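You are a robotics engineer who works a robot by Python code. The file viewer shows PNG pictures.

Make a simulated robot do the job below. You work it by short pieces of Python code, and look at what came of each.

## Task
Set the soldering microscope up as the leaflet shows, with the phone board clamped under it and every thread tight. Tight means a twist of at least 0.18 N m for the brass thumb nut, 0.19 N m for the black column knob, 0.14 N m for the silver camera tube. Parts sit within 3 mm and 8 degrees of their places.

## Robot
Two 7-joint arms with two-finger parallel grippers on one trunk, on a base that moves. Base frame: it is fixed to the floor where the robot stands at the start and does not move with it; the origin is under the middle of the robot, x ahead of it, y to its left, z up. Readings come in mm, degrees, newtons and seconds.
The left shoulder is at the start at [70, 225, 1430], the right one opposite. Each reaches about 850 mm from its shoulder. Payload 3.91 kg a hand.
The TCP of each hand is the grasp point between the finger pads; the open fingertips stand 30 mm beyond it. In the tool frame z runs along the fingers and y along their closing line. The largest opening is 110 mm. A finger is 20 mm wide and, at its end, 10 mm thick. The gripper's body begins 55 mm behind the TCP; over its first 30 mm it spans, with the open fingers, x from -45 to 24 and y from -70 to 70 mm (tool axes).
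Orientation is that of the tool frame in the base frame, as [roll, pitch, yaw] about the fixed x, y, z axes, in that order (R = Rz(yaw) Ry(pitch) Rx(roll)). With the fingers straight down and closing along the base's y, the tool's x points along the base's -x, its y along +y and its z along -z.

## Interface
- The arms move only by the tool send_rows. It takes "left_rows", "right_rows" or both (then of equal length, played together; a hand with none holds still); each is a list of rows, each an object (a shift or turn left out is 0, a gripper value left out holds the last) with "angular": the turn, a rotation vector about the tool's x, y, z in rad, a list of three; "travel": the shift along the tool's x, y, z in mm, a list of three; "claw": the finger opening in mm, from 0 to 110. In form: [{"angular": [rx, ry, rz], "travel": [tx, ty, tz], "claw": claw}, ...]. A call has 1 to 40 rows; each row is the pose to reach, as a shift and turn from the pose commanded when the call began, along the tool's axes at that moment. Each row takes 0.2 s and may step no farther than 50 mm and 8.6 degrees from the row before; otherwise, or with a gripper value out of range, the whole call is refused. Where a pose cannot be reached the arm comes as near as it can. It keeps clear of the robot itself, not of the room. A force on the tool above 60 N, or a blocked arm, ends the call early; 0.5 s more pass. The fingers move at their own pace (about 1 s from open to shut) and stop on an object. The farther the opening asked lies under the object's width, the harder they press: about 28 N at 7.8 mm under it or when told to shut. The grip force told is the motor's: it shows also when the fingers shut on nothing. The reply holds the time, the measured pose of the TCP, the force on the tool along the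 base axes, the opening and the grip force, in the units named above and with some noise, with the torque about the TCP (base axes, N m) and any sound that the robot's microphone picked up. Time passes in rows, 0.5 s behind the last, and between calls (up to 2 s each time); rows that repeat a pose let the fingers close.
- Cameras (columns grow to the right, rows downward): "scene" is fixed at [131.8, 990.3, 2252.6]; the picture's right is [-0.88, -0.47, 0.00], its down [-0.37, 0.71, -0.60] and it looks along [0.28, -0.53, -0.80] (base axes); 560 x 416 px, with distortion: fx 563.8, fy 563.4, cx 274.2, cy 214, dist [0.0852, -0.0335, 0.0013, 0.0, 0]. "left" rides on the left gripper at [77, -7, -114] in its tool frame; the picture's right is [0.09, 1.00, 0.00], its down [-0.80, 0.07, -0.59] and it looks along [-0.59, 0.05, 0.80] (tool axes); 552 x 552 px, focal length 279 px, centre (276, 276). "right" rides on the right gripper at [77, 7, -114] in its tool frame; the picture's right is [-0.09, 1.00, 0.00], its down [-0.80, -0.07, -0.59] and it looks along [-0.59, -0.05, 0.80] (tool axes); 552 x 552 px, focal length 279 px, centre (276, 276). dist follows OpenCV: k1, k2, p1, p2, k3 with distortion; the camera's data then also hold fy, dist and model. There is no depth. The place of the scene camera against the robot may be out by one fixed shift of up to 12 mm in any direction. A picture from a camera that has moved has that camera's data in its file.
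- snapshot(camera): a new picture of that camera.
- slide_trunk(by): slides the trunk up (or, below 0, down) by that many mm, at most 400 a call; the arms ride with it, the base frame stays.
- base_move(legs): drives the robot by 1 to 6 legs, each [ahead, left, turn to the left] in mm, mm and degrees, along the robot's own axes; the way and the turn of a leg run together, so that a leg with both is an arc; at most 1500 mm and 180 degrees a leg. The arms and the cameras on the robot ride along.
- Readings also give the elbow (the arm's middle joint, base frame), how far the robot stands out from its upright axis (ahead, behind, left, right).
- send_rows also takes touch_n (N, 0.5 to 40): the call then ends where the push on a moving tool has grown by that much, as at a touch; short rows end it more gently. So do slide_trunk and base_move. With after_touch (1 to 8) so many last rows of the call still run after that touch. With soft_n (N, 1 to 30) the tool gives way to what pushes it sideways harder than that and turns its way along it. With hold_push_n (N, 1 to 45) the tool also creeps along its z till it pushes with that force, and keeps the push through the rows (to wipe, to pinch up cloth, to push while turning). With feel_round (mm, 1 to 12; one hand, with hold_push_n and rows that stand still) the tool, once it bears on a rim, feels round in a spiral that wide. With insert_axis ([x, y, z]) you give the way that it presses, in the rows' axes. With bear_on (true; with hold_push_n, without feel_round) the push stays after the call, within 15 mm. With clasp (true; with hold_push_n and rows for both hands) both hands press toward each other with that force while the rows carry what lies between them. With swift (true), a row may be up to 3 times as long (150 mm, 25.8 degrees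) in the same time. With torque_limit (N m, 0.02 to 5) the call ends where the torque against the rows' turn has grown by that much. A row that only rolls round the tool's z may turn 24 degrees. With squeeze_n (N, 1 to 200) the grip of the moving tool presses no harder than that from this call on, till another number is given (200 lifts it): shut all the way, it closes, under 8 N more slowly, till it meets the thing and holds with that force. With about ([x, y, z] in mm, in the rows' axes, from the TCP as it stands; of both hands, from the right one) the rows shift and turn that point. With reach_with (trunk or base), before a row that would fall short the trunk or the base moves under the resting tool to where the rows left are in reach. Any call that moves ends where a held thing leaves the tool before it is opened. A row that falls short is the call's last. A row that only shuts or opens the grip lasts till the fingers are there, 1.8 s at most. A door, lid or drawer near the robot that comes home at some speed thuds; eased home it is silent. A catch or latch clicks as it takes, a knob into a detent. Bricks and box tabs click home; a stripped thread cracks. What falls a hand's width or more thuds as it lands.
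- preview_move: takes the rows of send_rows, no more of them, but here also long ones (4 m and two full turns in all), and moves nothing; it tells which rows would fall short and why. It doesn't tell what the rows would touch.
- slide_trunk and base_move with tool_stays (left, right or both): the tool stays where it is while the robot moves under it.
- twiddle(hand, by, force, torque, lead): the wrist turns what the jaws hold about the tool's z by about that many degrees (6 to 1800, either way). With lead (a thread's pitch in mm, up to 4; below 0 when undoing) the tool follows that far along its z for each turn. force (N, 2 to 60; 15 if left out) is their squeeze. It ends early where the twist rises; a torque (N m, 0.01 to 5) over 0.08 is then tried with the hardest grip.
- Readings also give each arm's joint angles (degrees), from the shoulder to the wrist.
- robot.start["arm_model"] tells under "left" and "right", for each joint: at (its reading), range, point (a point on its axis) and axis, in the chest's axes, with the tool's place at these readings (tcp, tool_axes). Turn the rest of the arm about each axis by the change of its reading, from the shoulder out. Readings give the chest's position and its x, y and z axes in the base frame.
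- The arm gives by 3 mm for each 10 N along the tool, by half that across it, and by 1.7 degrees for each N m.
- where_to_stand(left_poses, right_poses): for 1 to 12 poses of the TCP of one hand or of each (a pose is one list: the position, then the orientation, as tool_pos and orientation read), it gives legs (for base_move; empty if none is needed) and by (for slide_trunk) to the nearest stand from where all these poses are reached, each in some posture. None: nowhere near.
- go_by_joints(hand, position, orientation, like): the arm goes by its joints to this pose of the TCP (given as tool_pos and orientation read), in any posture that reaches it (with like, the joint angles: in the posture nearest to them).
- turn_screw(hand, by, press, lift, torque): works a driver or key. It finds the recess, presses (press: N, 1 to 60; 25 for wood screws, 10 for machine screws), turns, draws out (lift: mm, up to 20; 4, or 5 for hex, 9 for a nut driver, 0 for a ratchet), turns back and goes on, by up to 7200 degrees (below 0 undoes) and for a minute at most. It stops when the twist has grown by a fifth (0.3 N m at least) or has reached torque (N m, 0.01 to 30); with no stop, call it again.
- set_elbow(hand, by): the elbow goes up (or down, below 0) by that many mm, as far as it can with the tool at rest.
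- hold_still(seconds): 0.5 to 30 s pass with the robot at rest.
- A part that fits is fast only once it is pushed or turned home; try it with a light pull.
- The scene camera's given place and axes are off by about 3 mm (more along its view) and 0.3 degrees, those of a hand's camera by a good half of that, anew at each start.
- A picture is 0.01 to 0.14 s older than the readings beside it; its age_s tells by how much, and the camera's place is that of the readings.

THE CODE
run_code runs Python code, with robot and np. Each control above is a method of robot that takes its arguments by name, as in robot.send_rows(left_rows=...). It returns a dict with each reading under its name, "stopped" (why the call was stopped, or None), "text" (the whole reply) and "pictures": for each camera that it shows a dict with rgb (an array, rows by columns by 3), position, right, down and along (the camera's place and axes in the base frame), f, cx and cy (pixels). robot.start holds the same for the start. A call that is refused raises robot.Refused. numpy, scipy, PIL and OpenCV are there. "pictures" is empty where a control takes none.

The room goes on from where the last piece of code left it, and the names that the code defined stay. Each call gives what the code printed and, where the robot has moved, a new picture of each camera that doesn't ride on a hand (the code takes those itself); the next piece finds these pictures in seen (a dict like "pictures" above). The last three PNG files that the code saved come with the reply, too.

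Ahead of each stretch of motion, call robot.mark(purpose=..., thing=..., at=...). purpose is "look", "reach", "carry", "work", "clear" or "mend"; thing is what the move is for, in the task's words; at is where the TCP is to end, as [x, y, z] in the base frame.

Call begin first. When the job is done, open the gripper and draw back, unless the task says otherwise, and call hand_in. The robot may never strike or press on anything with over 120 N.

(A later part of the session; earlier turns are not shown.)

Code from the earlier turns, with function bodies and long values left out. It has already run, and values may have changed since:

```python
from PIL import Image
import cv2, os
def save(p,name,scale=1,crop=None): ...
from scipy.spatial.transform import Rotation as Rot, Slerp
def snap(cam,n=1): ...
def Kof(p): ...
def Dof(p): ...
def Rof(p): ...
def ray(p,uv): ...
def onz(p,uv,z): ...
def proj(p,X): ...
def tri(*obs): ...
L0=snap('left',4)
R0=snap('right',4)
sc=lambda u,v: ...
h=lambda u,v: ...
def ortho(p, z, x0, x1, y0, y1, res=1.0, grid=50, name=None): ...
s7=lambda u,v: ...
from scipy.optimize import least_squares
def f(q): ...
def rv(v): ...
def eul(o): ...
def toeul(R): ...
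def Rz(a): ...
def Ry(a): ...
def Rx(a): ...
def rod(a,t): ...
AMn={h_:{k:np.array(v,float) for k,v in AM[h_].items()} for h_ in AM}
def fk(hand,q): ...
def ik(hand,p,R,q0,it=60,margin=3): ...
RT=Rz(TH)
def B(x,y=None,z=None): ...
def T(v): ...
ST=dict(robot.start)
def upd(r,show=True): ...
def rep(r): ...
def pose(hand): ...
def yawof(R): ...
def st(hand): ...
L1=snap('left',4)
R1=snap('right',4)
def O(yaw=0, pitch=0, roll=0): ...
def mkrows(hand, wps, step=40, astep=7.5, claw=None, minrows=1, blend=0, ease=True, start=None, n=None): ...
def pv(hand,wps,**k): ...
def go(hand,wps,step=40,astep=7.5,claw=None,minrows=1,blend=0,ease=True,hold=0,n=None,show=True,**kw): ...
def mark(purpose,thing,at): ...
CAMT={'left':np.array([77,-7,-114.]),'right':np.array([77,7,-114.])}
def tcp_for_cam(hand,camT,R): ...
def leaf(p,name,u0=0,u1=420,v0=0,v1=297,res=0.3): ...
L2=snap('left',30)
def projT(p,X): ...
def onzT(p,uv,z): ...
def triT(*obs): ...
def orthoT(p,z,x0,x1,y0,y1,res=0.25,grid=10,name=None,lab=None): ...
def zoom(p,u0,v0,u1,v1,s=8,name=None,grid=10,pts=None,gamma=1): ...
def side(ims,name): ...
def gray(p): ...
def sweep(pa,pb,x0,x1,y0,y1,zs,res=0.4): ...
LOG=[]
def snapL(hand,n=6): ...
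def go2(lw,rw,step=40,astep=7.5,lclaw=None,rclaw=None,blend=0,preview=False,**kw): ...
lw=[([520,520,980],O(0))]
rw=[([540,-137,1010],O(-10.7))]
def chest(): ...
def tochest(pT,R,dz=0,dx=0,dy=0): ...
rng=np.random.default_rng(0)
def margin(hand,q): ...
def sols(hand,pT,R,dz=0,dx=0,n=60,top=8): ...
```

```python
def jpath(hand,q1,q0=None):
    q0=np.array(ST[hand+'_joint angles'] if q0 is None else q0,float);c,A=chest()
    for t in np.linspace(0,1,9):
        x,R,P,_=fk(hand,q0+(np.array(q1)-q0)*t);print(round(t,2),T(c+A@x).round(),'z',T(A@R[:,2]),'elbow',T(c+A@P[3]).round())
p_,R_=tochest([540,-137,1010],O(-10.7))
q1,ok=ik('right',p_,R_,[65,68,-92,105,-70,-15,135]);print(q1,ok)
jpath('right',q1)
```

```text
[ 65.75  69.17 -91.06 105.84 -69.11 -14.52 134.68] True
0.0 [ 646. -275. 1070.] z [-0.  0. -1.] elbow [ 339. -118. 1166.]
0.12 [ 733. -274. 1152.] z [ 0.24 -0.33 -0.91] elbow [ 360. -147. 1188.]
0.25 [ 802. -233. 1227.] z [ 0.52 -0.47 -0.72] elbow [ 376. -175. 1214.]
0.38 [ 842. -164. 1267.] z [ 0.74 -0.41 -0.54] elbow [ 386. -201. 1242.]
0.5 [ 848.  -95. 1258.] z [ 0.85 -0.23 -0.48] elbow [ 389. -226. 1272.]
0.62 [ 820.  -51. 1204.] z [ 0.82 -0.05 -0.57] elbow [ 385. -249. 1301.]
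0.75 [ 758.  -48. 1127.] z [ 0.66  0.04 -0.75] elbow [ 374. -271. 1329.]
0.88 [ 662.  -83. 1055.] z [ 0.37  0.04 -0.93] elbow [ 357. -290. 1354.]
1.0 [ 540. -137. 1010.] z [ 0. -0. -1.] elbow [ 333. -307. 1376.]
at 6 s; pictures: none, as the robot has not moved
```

```python
mark('reach','orange board holder',[540,-137,1000])
r=upd(robot.go_by_joints(hand='right',position=[float(v) for v in B(540,-137,1000)],orientation=[float(v) for v in toeul(O(-10.7))],like=[66,69,-91,106,-69,-14,135]))
st('right')
R2=snapL('right')
mark('reach','phone board',[520,520,980])
go('left',[([520,520,980],O(0))])
L3=snapL('left')
save(R2,'r.png',2);save(L3,'l.png',2)
```

```text
t 11.6 stopped: None | 
right T [ 539.51 -136.77 1000.6 ] rpy [  0.2   0.1 -10.5] F [0.4  0.83 0.1 ] M [0.036, 0.02, -0.04] w 110.0 0.0 q [62, 69, -88, 106, -68, -15, 134]
t 13.4 stopped: None | left joints allow a turn about the tool's z of: [290.0, -50.0]
left T [522.32 523.61 979.5 ] rpy [-0.2 -0.6 -0.3] F [-0.12  0.07 -0.7 ] M [0.003, -0.01, -0.02] w 110.0 0.1 q [44, 70, -71, 106, -68, -21, 119]
at 13 s; pictures: scene, r.png, l.png
```

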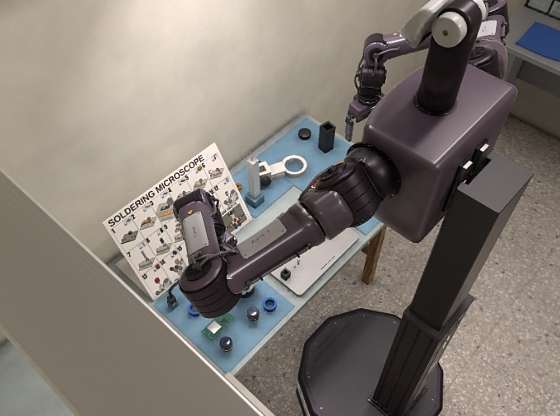

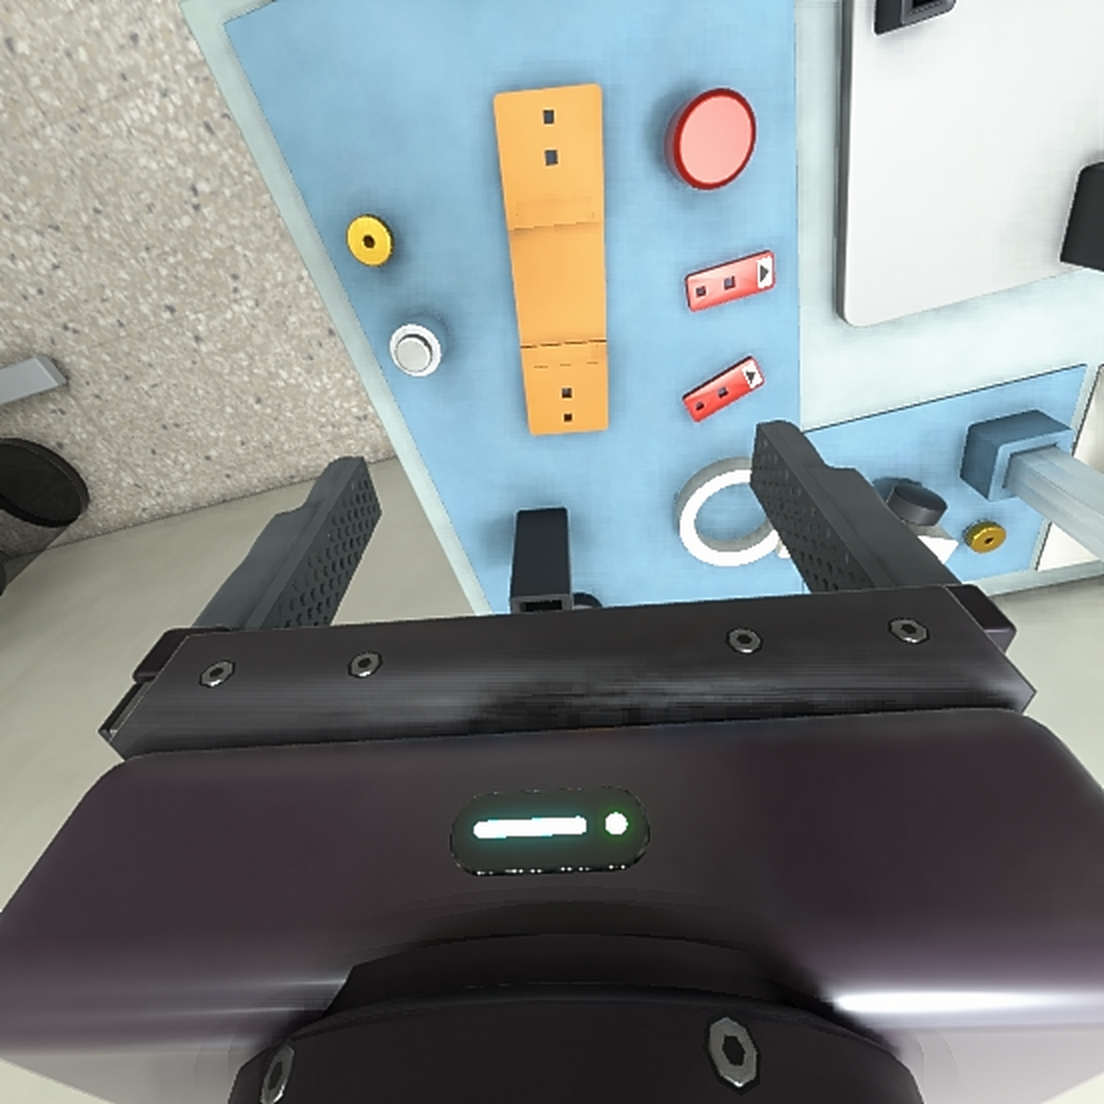

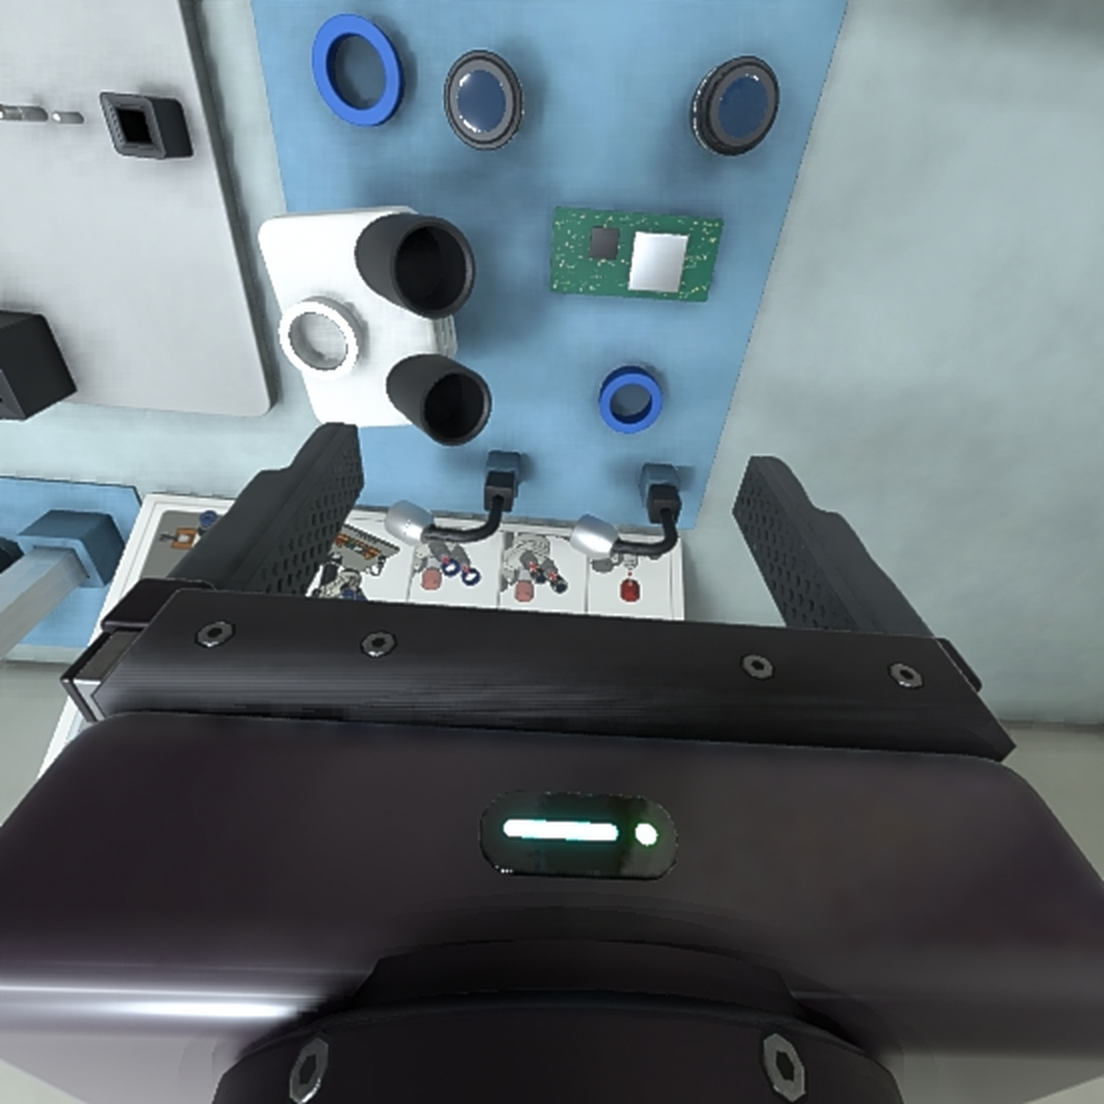

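```python
mark('reach','orange board holder',[540,-137,890])
r=upd(robot.slide_trunk(by=-110,tool_stays='left'));st('left');st('right');print(ST['chest position'],ST['robot x, y, heading'])
R3=snapL('right');L4=snapL('left')
for p in LOG:
    print(p['hand'],p['R'].T@(p['position']-p['tcp']),np.array2string((Rof(p)@p['R']).ravel(),precision=4))
save(R3,'r.png',2)
print('holder');sweep(R0,R3,430,645,-190,-85,[720,730,740]);sweep(R2,R3,430,645,-190,-85,[720,730,740])
print('board');sweep(L0,L4,455,520,510,615,[720,730,740]);sweep(L1,L4,475,520,510,615,[720,730,740])
```

```text
t 15.7 stopped: None | 
left T [521.04 521.82 980.6 ] rpy [-0.1 -0.6 -0.3] F [ 0.21 -0.77 -0.9 ] M [-0.005, 0.019, 0.02] w 110.0 0.1 q [59, 77, -70, 118, -83, -11, 130]
right T [ 539.37 -135.88  891.6 ] rpy [  0.1   0.1 -10.5] F [-0.46  0.19 -0.4 ] M [-0.026, -0.017, 0.02] w 110.0 0.1 q [63, 69, -89, 105, -68, -15, 134]
[196.8, 147.9, 1317.1] [192.2, 152.8, -14.8]
right [  77.65    8.01 -114.34] [-0.0897  0.9959  0.0009 -0.8005 -0.0714 -0.5951 -0.5926 -0.0541  0.8037]
left [  76.45   -7.92 -114.48] [ 0.089   0.996  -0.0015 -0.8027  0.0708 -0.5922 -0.5897  0.0538  0.8057]
right [  76.83    6.54 -113.35] [-0.0894  0.996  -0.0004 -0.8007 -0.0721 -0.5946 -0.5922 -0.0527  0.804 ]
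left [  76.58   -6.19 -112.2 ] [ 0.0868  0.9962  0.0018 -0.8022  0.071  -0.593  -0.5908  0.05    0.8053]
holder
720 0.91 b-a dx,dy [ 4.64 -6.08]
730 0.927 b-a dx,dy [ 2.46 -0.89]
740 0.909 b-a dx,dy [0.45 4.24]
720 0.97 b-a dx,dy [ 0.46 -0.46]
730 0.98 b-a dx,dy [-0.17 -0.29]
740 0.971 b-a dx,dy [-0.78 -0.14]
board
720 0.92 b-a dx,dy [-3.52 -0.69]
730 0.907 b-a dx,dy [0.67 0.02]
740 0.907 b-a dx,dy [4.66 0.74]
720 0.941 b-a dx,dy [2.1  1.86]
730 0.928 b-a dx,dy [-0.37 -0.1 ]
740 0.935 b-a dx,dy [-2.8  -2.08]
at 16 s; pictures: scene, r.png
```

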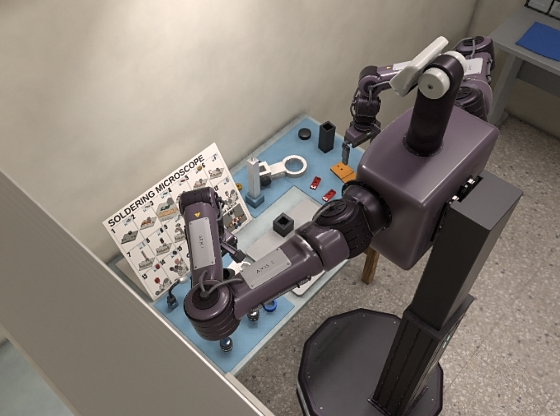

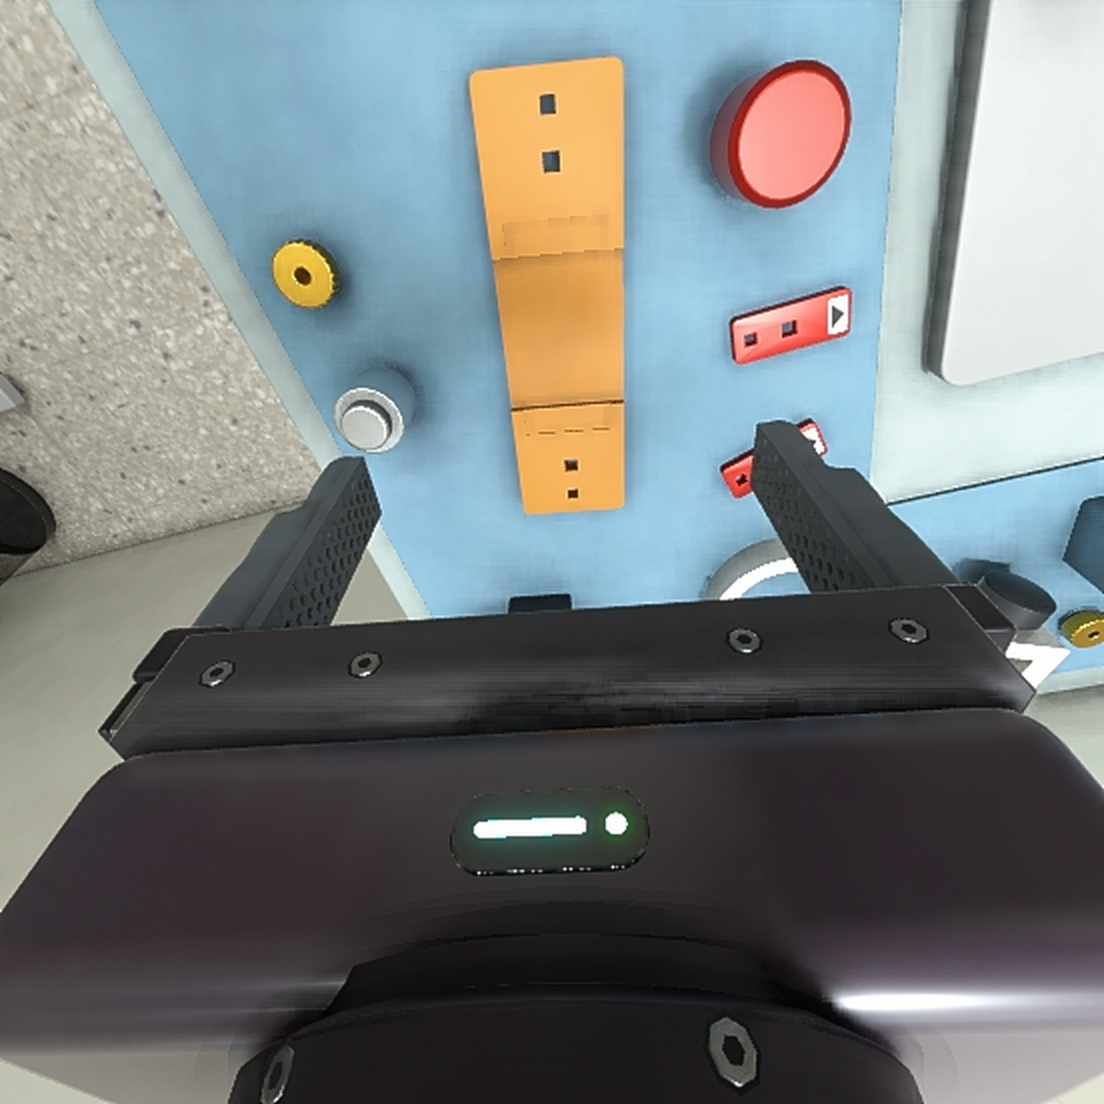

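```python
print(T(L3['position']),T(L4['position']),T(L3['tcp']),T(L4['tcp']))
sweep(L3,L4,455,520,510,615,[729]);sweep(L3,L4,390,450,400,640,[760]);sweep(L3,L4,640,690,470,640,[725])
def blob(p,uv,r=6,ch=0,dark=True):
    a=np.asarray(p['rgb'],float)[...,ch];u,v=int(round(uv[0])),int(round(uv[1]))
    for it in range(3):
        w=a[v-r:v+r+1,u-r:u+r+1];bg=np.median(np.r_[w[0],w[-1],w[:,0],w[:,-1]])
        d=(bg-w) if dark else (w-bg);m=np.clip((d/d.max()-0.25)/0.4,0,1)
        Y,X=np.mgrid[v-r:v+r+1,u-r:u+r+1];c=np.array([(m*X).sum(),(m*Y).sum()])/m.sum();u,v=int(round(c[0])),int(round(c[1]))
    return c
H0=[[620,-146,731],[602,-143,731],[470,-117,731],[452,-114,731]]
for X in H0:
    obs=[]
    for p in(R0,R1,R2,R3):
        uv=projT(p,X)
        if 8<uv[1]<290: obs.append((p,blob(p,uv,7 if p is R3 else 5)))
    X,e=triT(*obs);print(X,e,[ (o[1]-projT(o[0],X)).round(1).tolist() for o in obs])
orthoT(R3,732,430,650,-260,0,0.2,10,'a.png',20);
```

```text
[ 444.64  516.5  1093.2 ] [ 443.26  516.24 1092.  ] [522.32 523.61 979.5 ] [521.04 521.82 980.6 ]
729 0.989 b-a dx,dy [-0.98 -0.25]
760 0.993 b-a dx,dy [-0.92  0.08]
725 0.984 b-a dx,dy [-1.39 -0.25]
[ 620.83 -147.2   734.2 ] [1.0, 0.4, 0.9, 0.2] [[-0.3, -0.6], [0.3, -0.3], [0.3, 0.6], [0.2, 0.1]]
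[ 603.28 -143.51  733.86] [1.2, 0.4, 1.0, 0.3] [[-0.3, -0.7], [0.2, -0.3], [0.4, 0.6], [0.1, 0.2]]
[ 470.66 -117.41  733.14] [1.3, 0.9, 0.5] [[0.3, -1.3], [0.5, 0.7], [0.2, 0.7]]
[ 453.07 -113.89  733.02] [1.4, 0.9, 0.5] [[0.4, -1.5], [0.6, 0.8], [0.1, 0.9]]
at 16 s; pictures: a.png
```

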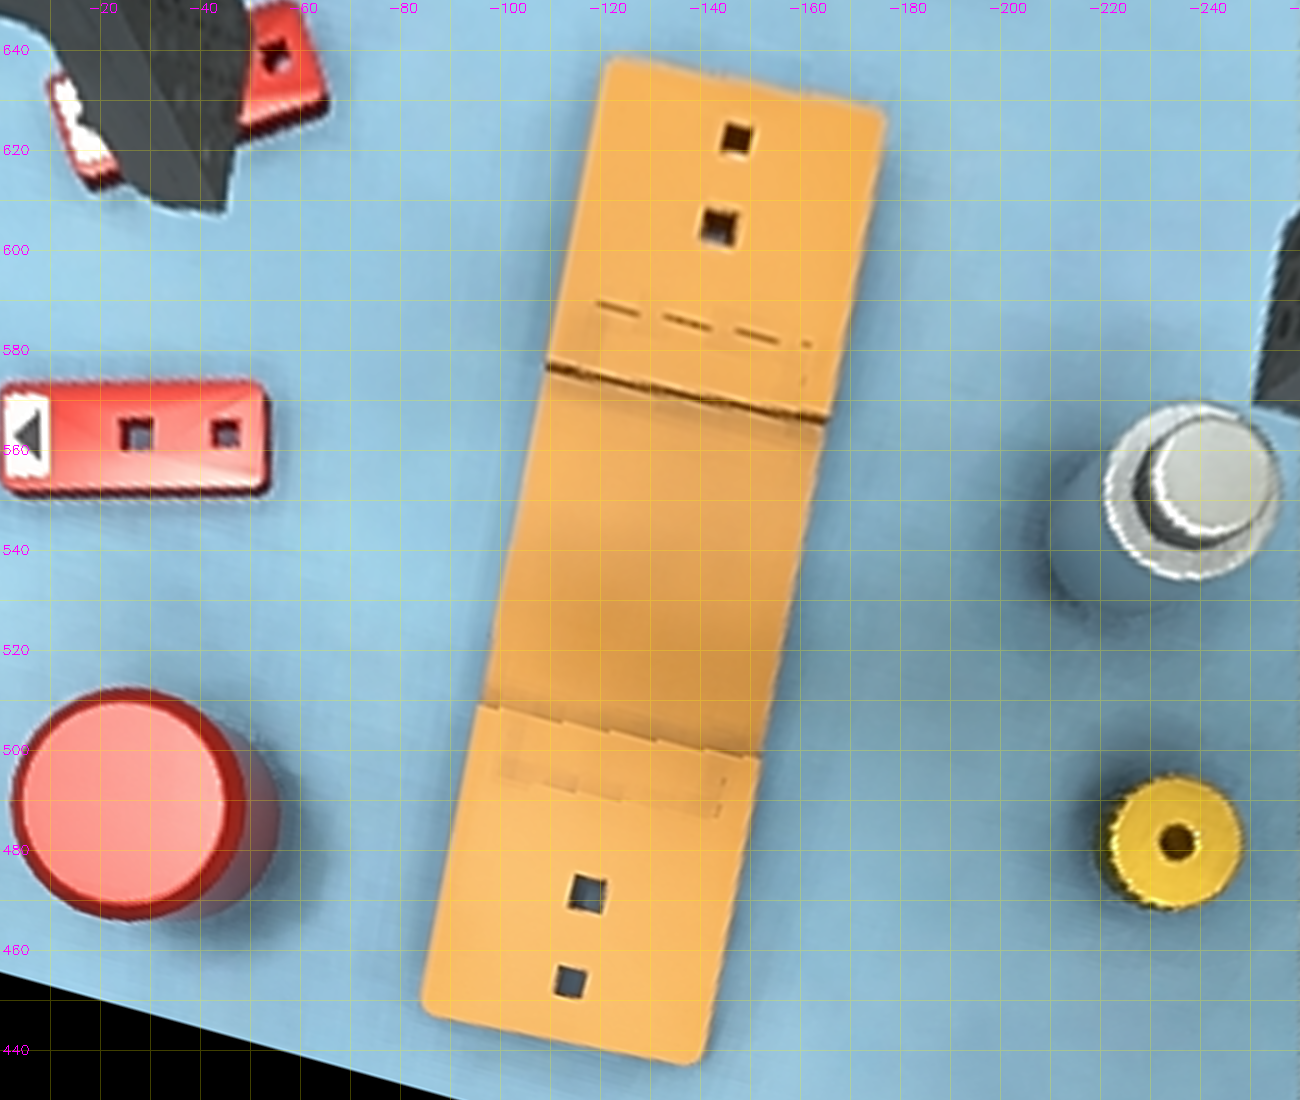

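```python
CMD={'right':(B(540,-137,890),O(-10.7)),'left':(B(521,522,980),O(0,0.3))}
def endpose(start,row):
    p0,R0_=start;return p0+R0_@np.array(row['travel']),R0_@rv(row['angular'])
def sync(hand): CMD[hand]=pose(hand)
def go(hand,wps,step=40,astep=7.5,claw=None,minrows=1,blend=0,ease=True,hold=0,n=None,show=True,extra=None,**kw):
    rows=mkrows(hand,wps,step,astep,claw,minrows,blend,ease,start=CMD[hand],n=n)
    rows+= [dict(rows[-1]) for i in range(hold)]
    last=rows[-1]
    if extra: rows+=extra
    r=upd(robot.send_rows(**{hand+'_rows':rows},**kw),show)
    e=endpose(CMD[hand],last)
    if r['stopped'] or 'out of reach' in r['text'] or 'hold_push_n' in kw or 'soft_n' in kw:
        CMD[hand]=(pose(hand)[0],e[1] if np.degrees(Rot.from_matrix(e[1].T@pose(hand)[1]).magnitude())<1 else pose(hand)[1])
    else: CMD[hand]=e
    if show: st(hand)
    return r
def pv(hand,wps,**k):
    rows=mkrows(hand,wps,start=CMD[hand],**k);r=robot.preview_move(**{hand+'_rows':rows});print(len(rows),'rows:',r['text'])
def go2(lw,rw,step=40,astep=7.5,lclaw=None,rclaw=None,blend=0,preview=False,**kw):
    mk=lambda hd,w,c,n=None: mkrows(hd,w,step,astep,c,blend=blend,start=CMD[hd],n=n)
    n=max(len(mk('left',lw,lclaw)),len(mk('right',rw,rclaw)));a=mk('left',lw,lclaw,n);b=mk('right',rw,rclaw,n)
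    if preview: print(n,robot.preview_move(left_rows=a,right_rows=b)['text']);return
    r=upd(robot.send_rows(left_rows=a,right_rows=b,**kw))
    for hd,rows in(('left',a),('right',b)):
        if r['stopped'] or 'out of reach' in r['text']: sync(hd)
        else: CMD[hd]=endpose(CMD[hd],rows[-1])
        st(hd)
    return r
def cp(hand): return T(CMD[hand][0])
def nudge(hand,d,dR=None,**k):
    R=CMD[hand][1] if dR is None else RT@dR@RT.T@CMD[hand][1]
    return go(hand,[(cp(hand)+np.array(d,float),R)],**k)
def grip(hand,w,**kw):
    r=upd(robot.send_rows(**{hand+'_rows':[{'claw':float(w)}]},**kw));st(hand);return r
mark('reach','orange board holder',[537,-130.5,757])
go('right',[([537,-130.7,800],O(-11.3)),([537,-130.7,762],None)],claw=76,step=35,blend=20)
R4=snapL('right')
r=nudge('right',[0,0,-12],step=1.0,ease=False,touch_n=2.5)
print(r['text'])
R5=snapL('right');save(R5,'r.png',2)
```

```text
t 17.2 stopped: None | right joints allow a turn about the tool's z of: [50.0, -320.0]
right T [ 538.27 -128.62  762.4 ] rpy [  0.1   0.3 -11.2] F [-0.62 -0.79 -0.1 ] M [-0.01, 0.039, -0.02] w 75.8 0.0 q [50, 57, -93, 86, -51, -18, 125]
t 19.9 stopped: stopped in row 11 (right hand): the force on the tool changed by as much as was asked; the commanded pose now lies on the row's line, as far along as the tool got | right joints allow a turn about the tool's z of: [50.0, -320.0] stopped in row 11 (right hand): the force on the tool changed by as much as was asked; the commanded pose now lies on the row's line, as far along as the tool got
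right T [ 535.55 -129.65  754.5 ] rpy [  0.1   0.3 -11.2] F [ 0.41  0.01 -0.3 ] M [0.0, 0.0, 0.0] w 75.8 0.0 q [50, 56, -93, 85, -50, -18, 124]
time: 19.9
left_tool_pos: [638.1, 370.1, 980.3]
left_orientation: [-179.9, 0.5, 164.8]
left_force: [-0.7, 0.6, 0.7]
left_torque: [0.01, -0.02, 0.0]
left_grip_width: 110.0
left_gripper_force: 0.1
left_joint angles: [59.2, 76.6, -70.3, 118.2, -83.4, -11.2, 129.5]
left_elbow: [470.8, 607.3, 1277.9]
right_tool_pos: [484.2, -263.0, 754.5]
right_orientation: [179.9, -0.3, 153.9]
right_force: [0.4, -0.1, -0.3]
right_torque: [0.0, 0.0, 0.0]
right_grip_width: 75.8
right_gripper_force: 0.0
right_joint angles: [49.5, 56.3, -93.3, 85.1, -50.1, -17.8, 123.8]
right_elbow: [273.9, -352.8, 1196.3]
right joints allow a turn about the tool's z of: [50.0, -320.0]
trunk travel left (down, up): [-812.0, 128.0]
robot x, y, heading: [192.2, 152.8, -14.8]
stands out: [451.0, 265.0, 584.0, 530.0]
chest position: [197.1, 147.8, 1317.0]
chest axes: [[0.966, -0.2584, -0.0033], [0.2584, 0.966, -0.0001], [0.0032, -0.0008, 1.0]]
stopped in row 11 (right hand): the force on the tool changed by as much as was asked; the commanded pose now lies on the row's line, as far along as the tool got
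at 20 s; pictures: scene, r.png
```

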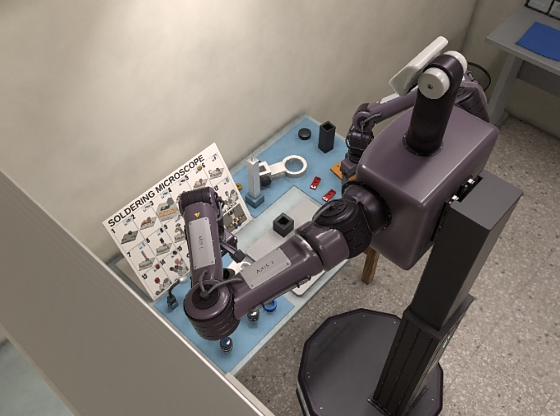

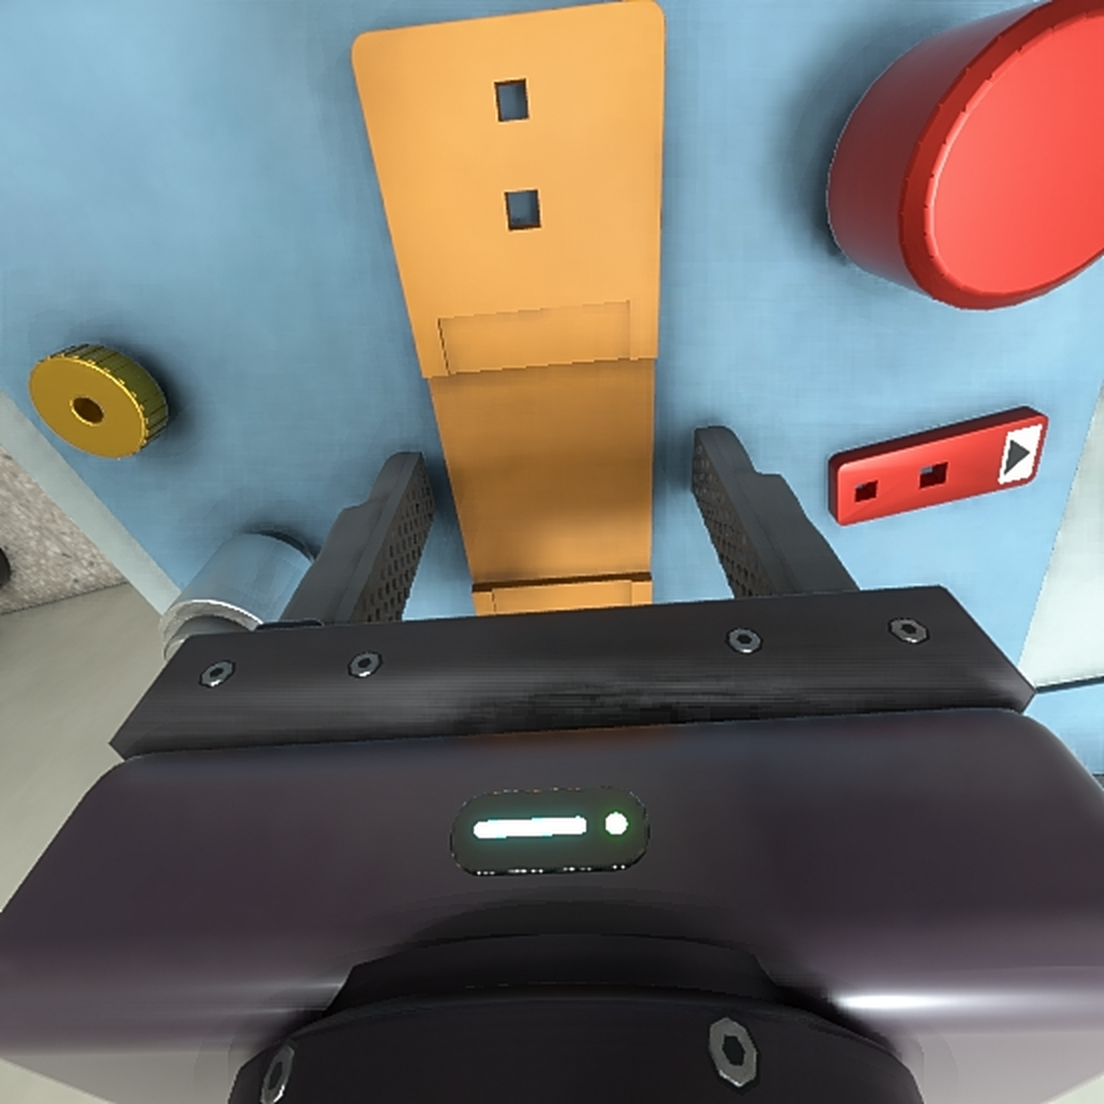

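```python
for p in(R3,R4,R5):
    print(T(p['tcp']),T(p['position']-p['R']@CAMT['right']))
    for X in([470.6,-117.4,733],[453,-113.9,733]):
        uv=blob(p,projT(p,X),14 if p is not R3 else 7);X=onzT(p,uv,733);print('   ',uv,X,'in tool',p['R'].T@(B(X)-p['position'])+CAMT['right'])
def toolview(p,hand,z,x0=-60,x1=110,y0=-70,y1=70,res=0.15,grid=10,name=None):
    # view of plane z (tool frame); picture up=+x, right=+y
    q=dict(p);Rc=HE[hand][0];q['position']=B(np.array([1,-1,-1])*HE[hand][1]);M=RT@np.diag([1,-1,-1.])
    q['right'],q['down'],q['along']=[M@Rc[i] for i in range(3)]
    return orthoT(q,-z,x0,x1,-y1,-y0,res,grid,name)
def nomR(hand):
    Ms=[Rof(p)@p['R'] for p in LOG if p['hand']==hand];U,S_,Vt=np.linalg.svd(np.mean(Ms,0));return U@Vt
HE={h_:(nomR(h_),CAMT[h_].copy()) for h_ in('left','right')}
print(np.array2string(HE['right'][0],precision=4))
def projtool(hand,X):
    c=(np.atleast_2d(X)-HE[hand][1])@HE[hand][0].T;return (278.7*c[:,:2]/c[:,2:]+276).squeeze()
def ontool(hand,uv,z=None,x=None,y=None):
    d=HE[hand][0].T@np.array([(uv[0]-276)/278.7,(uv[1]-276)/278.7,1]);o=HE[hand][1]
    k,v=(2,z) if z is not None else ((0,x) if x is not None else (1,y));return o+d*(v-o[k])/d[k]
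pts=projtool('right',[[sx*10,sy*37.9,30] for sx in(1,-1) for sy in(1,-1)]+[[0,0,0],[0,0,30]])
a=zoom(R5,160,190,400,320,6,None,10,pts,0.7)
pts=projtool('right',[[sx*10,sy*55,30] for sx in(1,-1) for sy in(1,-1)])
b=zoom(R3,160,190,400,320,6,None,10,pts,0.7)
Image.fromarray(np.vstack([a,b])).save('a.png')
```

```text
[ 539.37 -135.88  891.6 ] [ 539.46 -136.36  890.95]
    [275.23  80.32] [ 471.13 -117.39  733.  ] in tool [ 70.37   5.92 158.09]
    [273.4   51.74] [ 453.61 -113.91  733.  ] in tool [ 88.23   6.15 158.12]
[ 538.27 -128.62  762.4 ] [ 537.08 -128.33  764.19]
    [258.46 100.08] [ 470.93 -116.94  733.  ] in tool [66.94 -1.72 31.53]
    [253.03  47.85] [ 453.28 -113.44  733.  ] in tool [84.93 -1.72 31.63]
[ 535.55 -129.65  754.5 ] [ 536.41 -130.48  755.39]
    [261.01 104.51] [ 471.44 -118.24  733.  ] in tool [65.99 -0.65 22.73]
    [255.46  49.71] [ 453.84 -114.77  733.  ] in tool [83.92 -0.67 22.82]
[[-0.0874  0.9962  0.001 ]
 [-0.8009 -0.0697 -0.5947]
 [-0.5923 -0.0528  0.804 ]]
at 20 s; pictures: a.png
```

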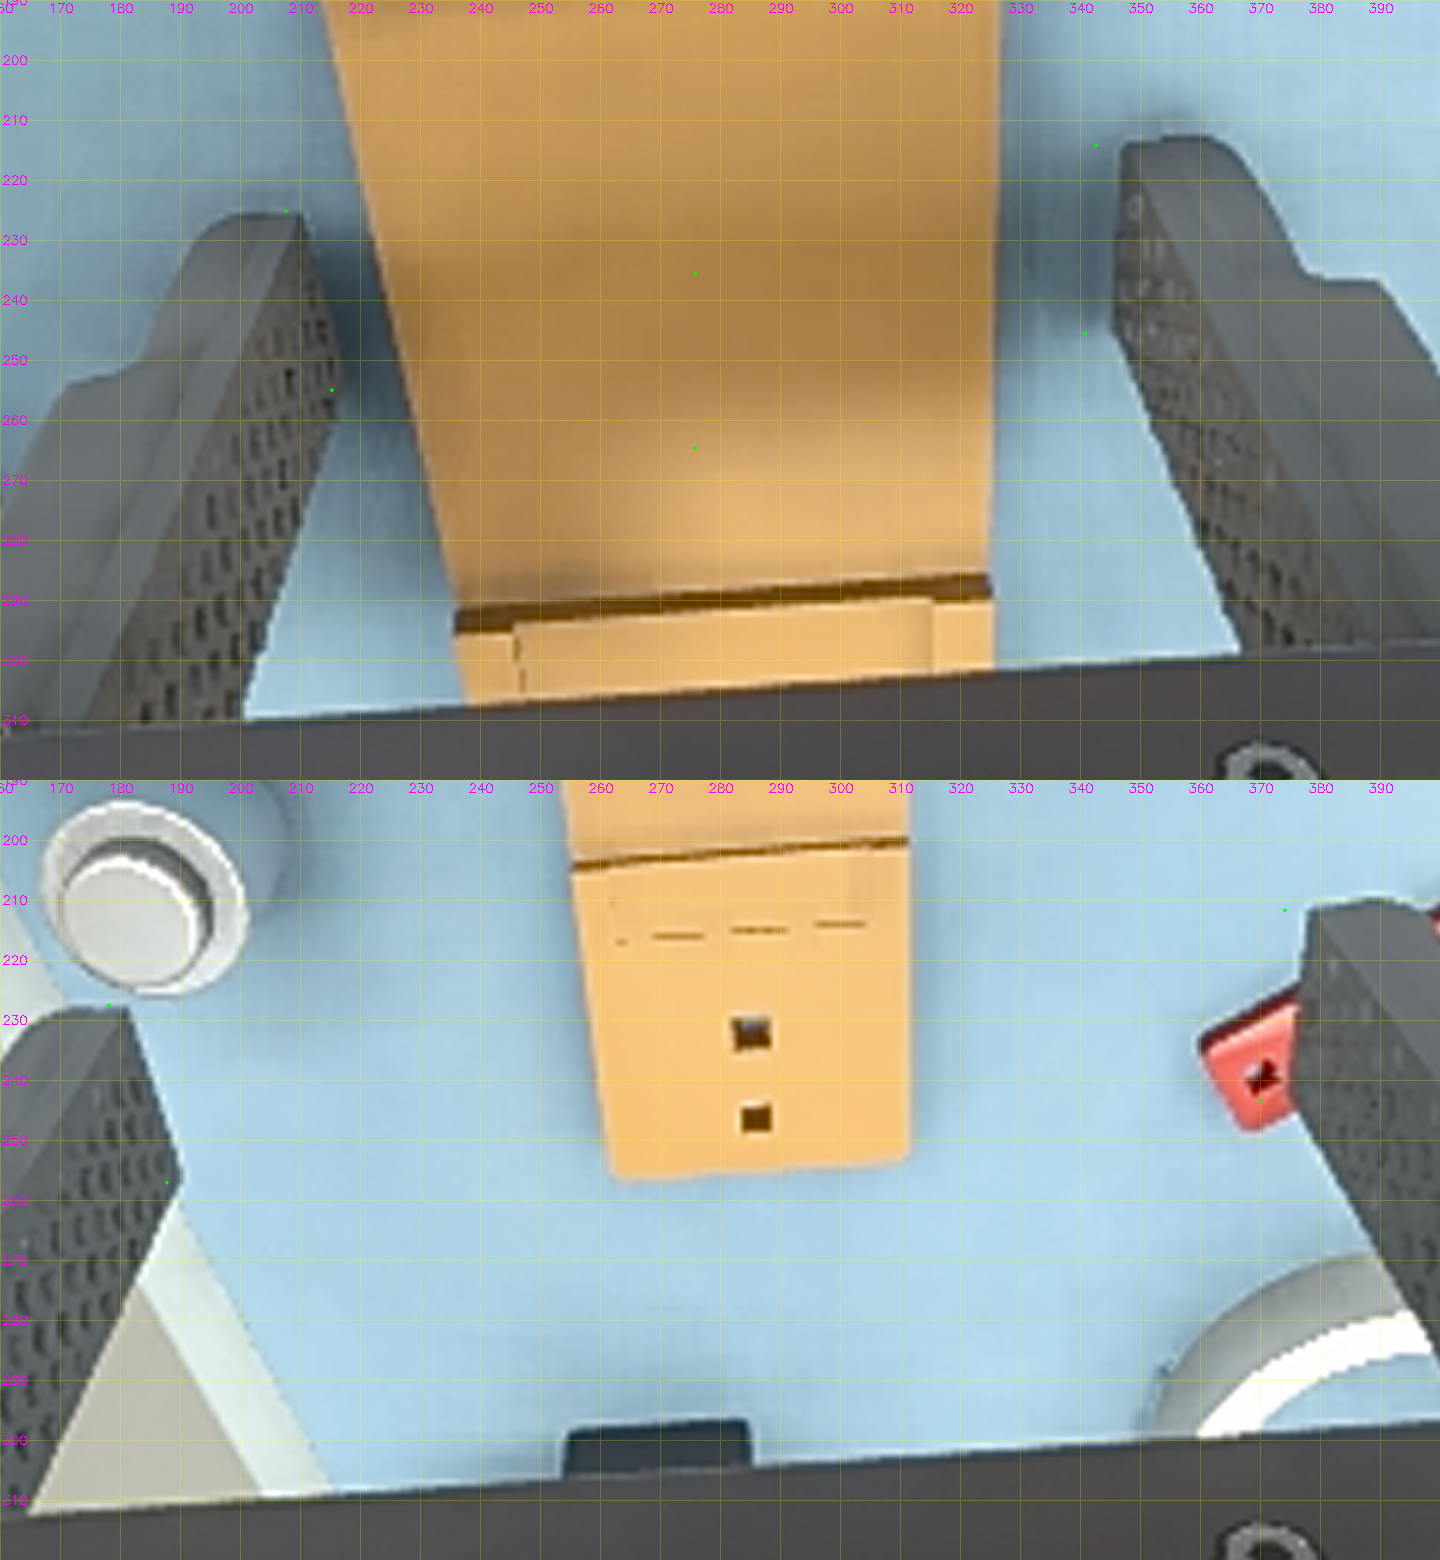

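```python
pts=projtool('left',[[sx*10,sy*55,30] for sx in(1,-1) for sy in(1,-1)])
print(pts)
L4b=snap('left',16)
a=zoom(L4b,160,200,200,270,14,None,5,pts,0.7);b=zoom(L4b,350,200,400,270,14,None,5,pts,0.7)
side([a,b],'a.png')
```

```text
[[374.12 228.3 ]
 [178.25 212.33]
 [364.46 257.83]
 [182.28 244.02]]
at 20 s; pictures: a.png
```

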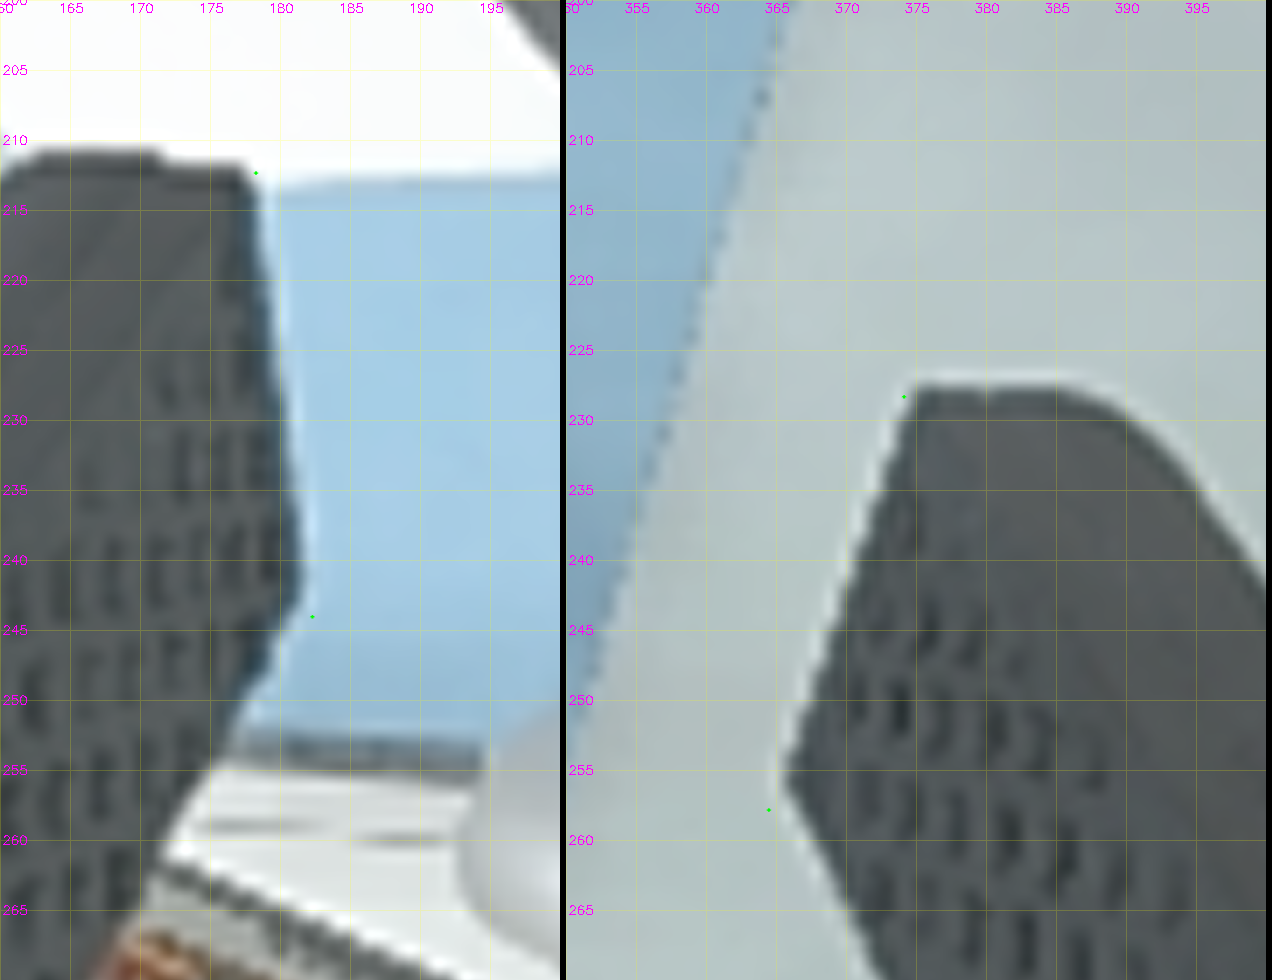

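```python
NOM={'left':(nomR('left'),np.array([76.7,-7,-113.6])),'right':(nomR('right'),np.array([77,7,-113.8]))}
# symmetric nominal mounts
Ms=np.diag([-1,1,1.])@NOM['left'][0]@np.diag([1,-1,1.]);U,S_,Vt=np.linalg.svd(Ms+NOM['right'][0]);Mr=U@Vt
NOM['right']=(Mr,np.array([76.8,7,-113.7]));NOM['left']=(np.diag([-1,1,1.])@Mr@np.diag([1,-1,1.]),np.array([76.8,-7,-113.7]))
fo={'left':[([10,-55,30],(178,211.5)),([10,55,30],(374.6,227.4)),([-10,-55,30],(181.7,242.3)),([-10,55,30],(365.4,256))],
 'right':[([10,-55,30],(181.3,227.7)),([10,55,30],(378.3,211)),([-10,-55,30],(190.3,257)),([-10,55,30],(375,243)),([10,-37.9,30],(210.2,225.4)),([10,37.9,30],(347,213.7)),([-10,-37.9,30],(217,256)),([-10,37.9,30],(345,244.5))]}
def fres(hand,x):
    HE[hand]=(NOM[hand][0]@rv(np.radians(x[3:6])),NOM[hand][1]+x[:3])
    return np.r_[np.concatenate([(projtool(hand,np.array(X)+[0,np.sign(X[1])*x[6],0])-uv)/0.6 for X,uv in fo[hand]]),x[:3]/1.2,x[3:6]/0.15,(x[6]-0.2)/0.3]
for hand in fo:
    s_=least_squares(lambda x:fres(hand,x),np.zeros(7));fres(hand,s_.x);print(hand,s_.x,HE[hand][1])
def fuse(p,hand=None):
    hand=p.get('hand',hand)
    if 'raw' not in p: p['raw']={k:np.array(p[k],float) for k in('position','right','down','along')}
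    Rc=Rof(p['raw']).T@NOM[hand][0];U,S_,Vt=np.linalg.svd(Rc);Rc=U@Vt
    if 'tcp' in p:
        U,S_,Vt=np.linalg.svd(Rc+p['R']);Rt=U@Vt;t=(p['tcp']+p['raw']['position']-Rt@NOM[hand][1])/2
    else: Rt=Rc;t=p['raw']['position']-Rt@NOM[hand][1]
    p['hand']=hand;p['ft'],p['fR']=t,Rt;setpose(p,t,Rt);return p
def setpose(p,t,Rt):
    hand=p['hand'];p['position']=t+Rt@HE[hand][1];M=HE[hand][0]@Rt.T;p['right'],p['down'],p['along']=M[0],M[1],M[2]
for p in LOG: fuse(p)
for p in(L0,L1,L2): fuse(p,'left')
for p in(R0,R1): fuse(p,'right')
def snapL(hand,n=8):
    p=snap(hand,n);p['hand']=hand;p['tcp'],p['R']=pose(hand);p['w']=ST[hand+'_grip_width'];LOG.append(p);fuse(p)
    print('  fused',hand,T(p['ft']),yawof(p['fR']),'cmd',cp(hand),yawof(CMD[hand][1]));return p
for X in([470.6,-117.4,733],[453,-113.9,733]):
    uv=blob(R5,projT(R5,X)+[3,0],14);print(ontool('right',uv,z=22))
print(cp('right'),T(R5['ft']))
```

```text
left [-0.17 -0.11 -0.54  0.    0.03 -0.02  0.28] [  76.63   -7.11 -114.24]
right [-0.1  -1.77 -0.03 -0.03 -0.   -0.16  0.38] [  76.7     5.23 -113.73]
[65.9  -2.14 22.  ]
[83.7  -2.07 22.  ]
[ 535.55 -129.65  754.5 ] [ 535.9  -130.08  755.11]
at 20 s; pictures: none, as the robot has not moved
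```

```python
a=zoom(L0,55,140,145,200,10,None,5,None,0.8);b=zoom(L4b,0,35,105,90,10,None,5,None,0.8)
H=max(a.shape[1],b.shape[1]);Image.fromarray(np.vstack([np.pad(i,((0,4),(0,H-i.shape[1]),(0,0))) for i in(a,b)])).save('a.png')
for k in('position','right','down','along'): L4b[k]=L4[k]
```

```text
at 20 s; pictures: a.png
```

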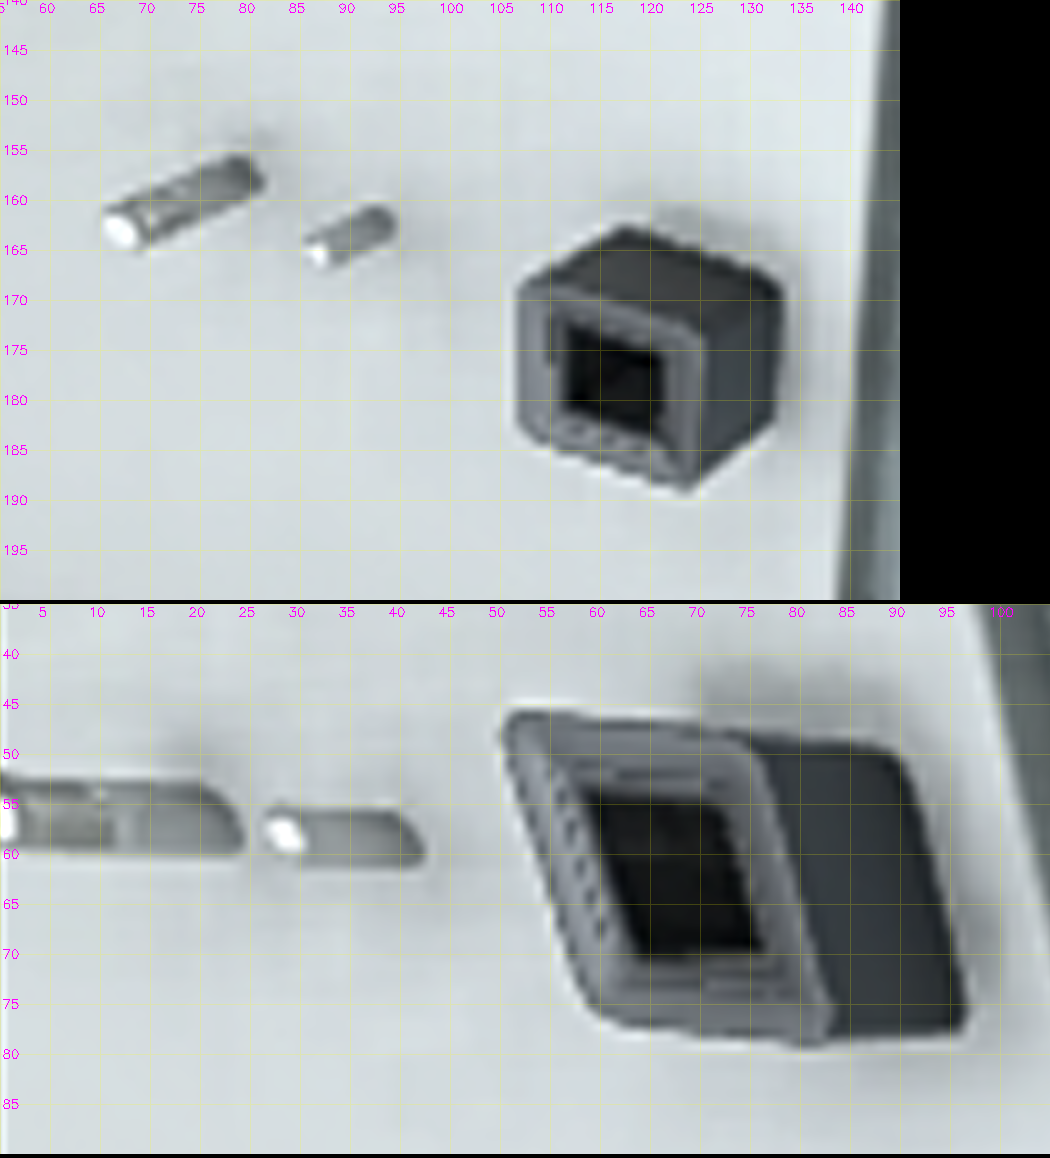

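```python
print('stud top',triT((L0,(67,163)),(L4,(-0.5,56))))
print('stud foot',triT((L0,(79.3,157.7)),(L4,(21.3,56.7))))
print('pin top',triT((L0,(87,165.2)),(L4,(28.8,58))))
print('pin foot',triT((L0,(93,162.4)),(L4,(40,58.5))))
print('socket top',triT((L0,(116,178.2)),(L4,(67,62.3))))
print('socket corner foot',triT((L0,(134,168)),(L4,(90.5,49.3))))
a=orthoT(L0,737,360,640,150,370,0.3,10,None,20);b=orthoT(R2,737,360,640,20,240,0.3,10,None,20);side([a,b],'a.png')
pv('right',[([535,-131,840],None),([470,50,850],O(45)),([455,198,810],O(90))],blend=40)
```

```text
stud top (array([457.05, 258.15, 764.41]), [0.0, 0.0])
stud foot (array([456.94, 258.53, 737.1 ]), [0.1, 0.1])
pin top (array([456.81, 276.19, 752.27]), [0.1, 0.1])
pin foot (array([456.96, 276.44, 737.08]), [0.1, 0.1])
socket top (array([456.81, 317.74, 762.23]), [0.0, 0.0])
socket corner foot (array([445.22, 330.37, 737.5 ]), [0.3, 0.3])
17 rows: every row is in reach
at 20 s; pictures: scene, a.png
```

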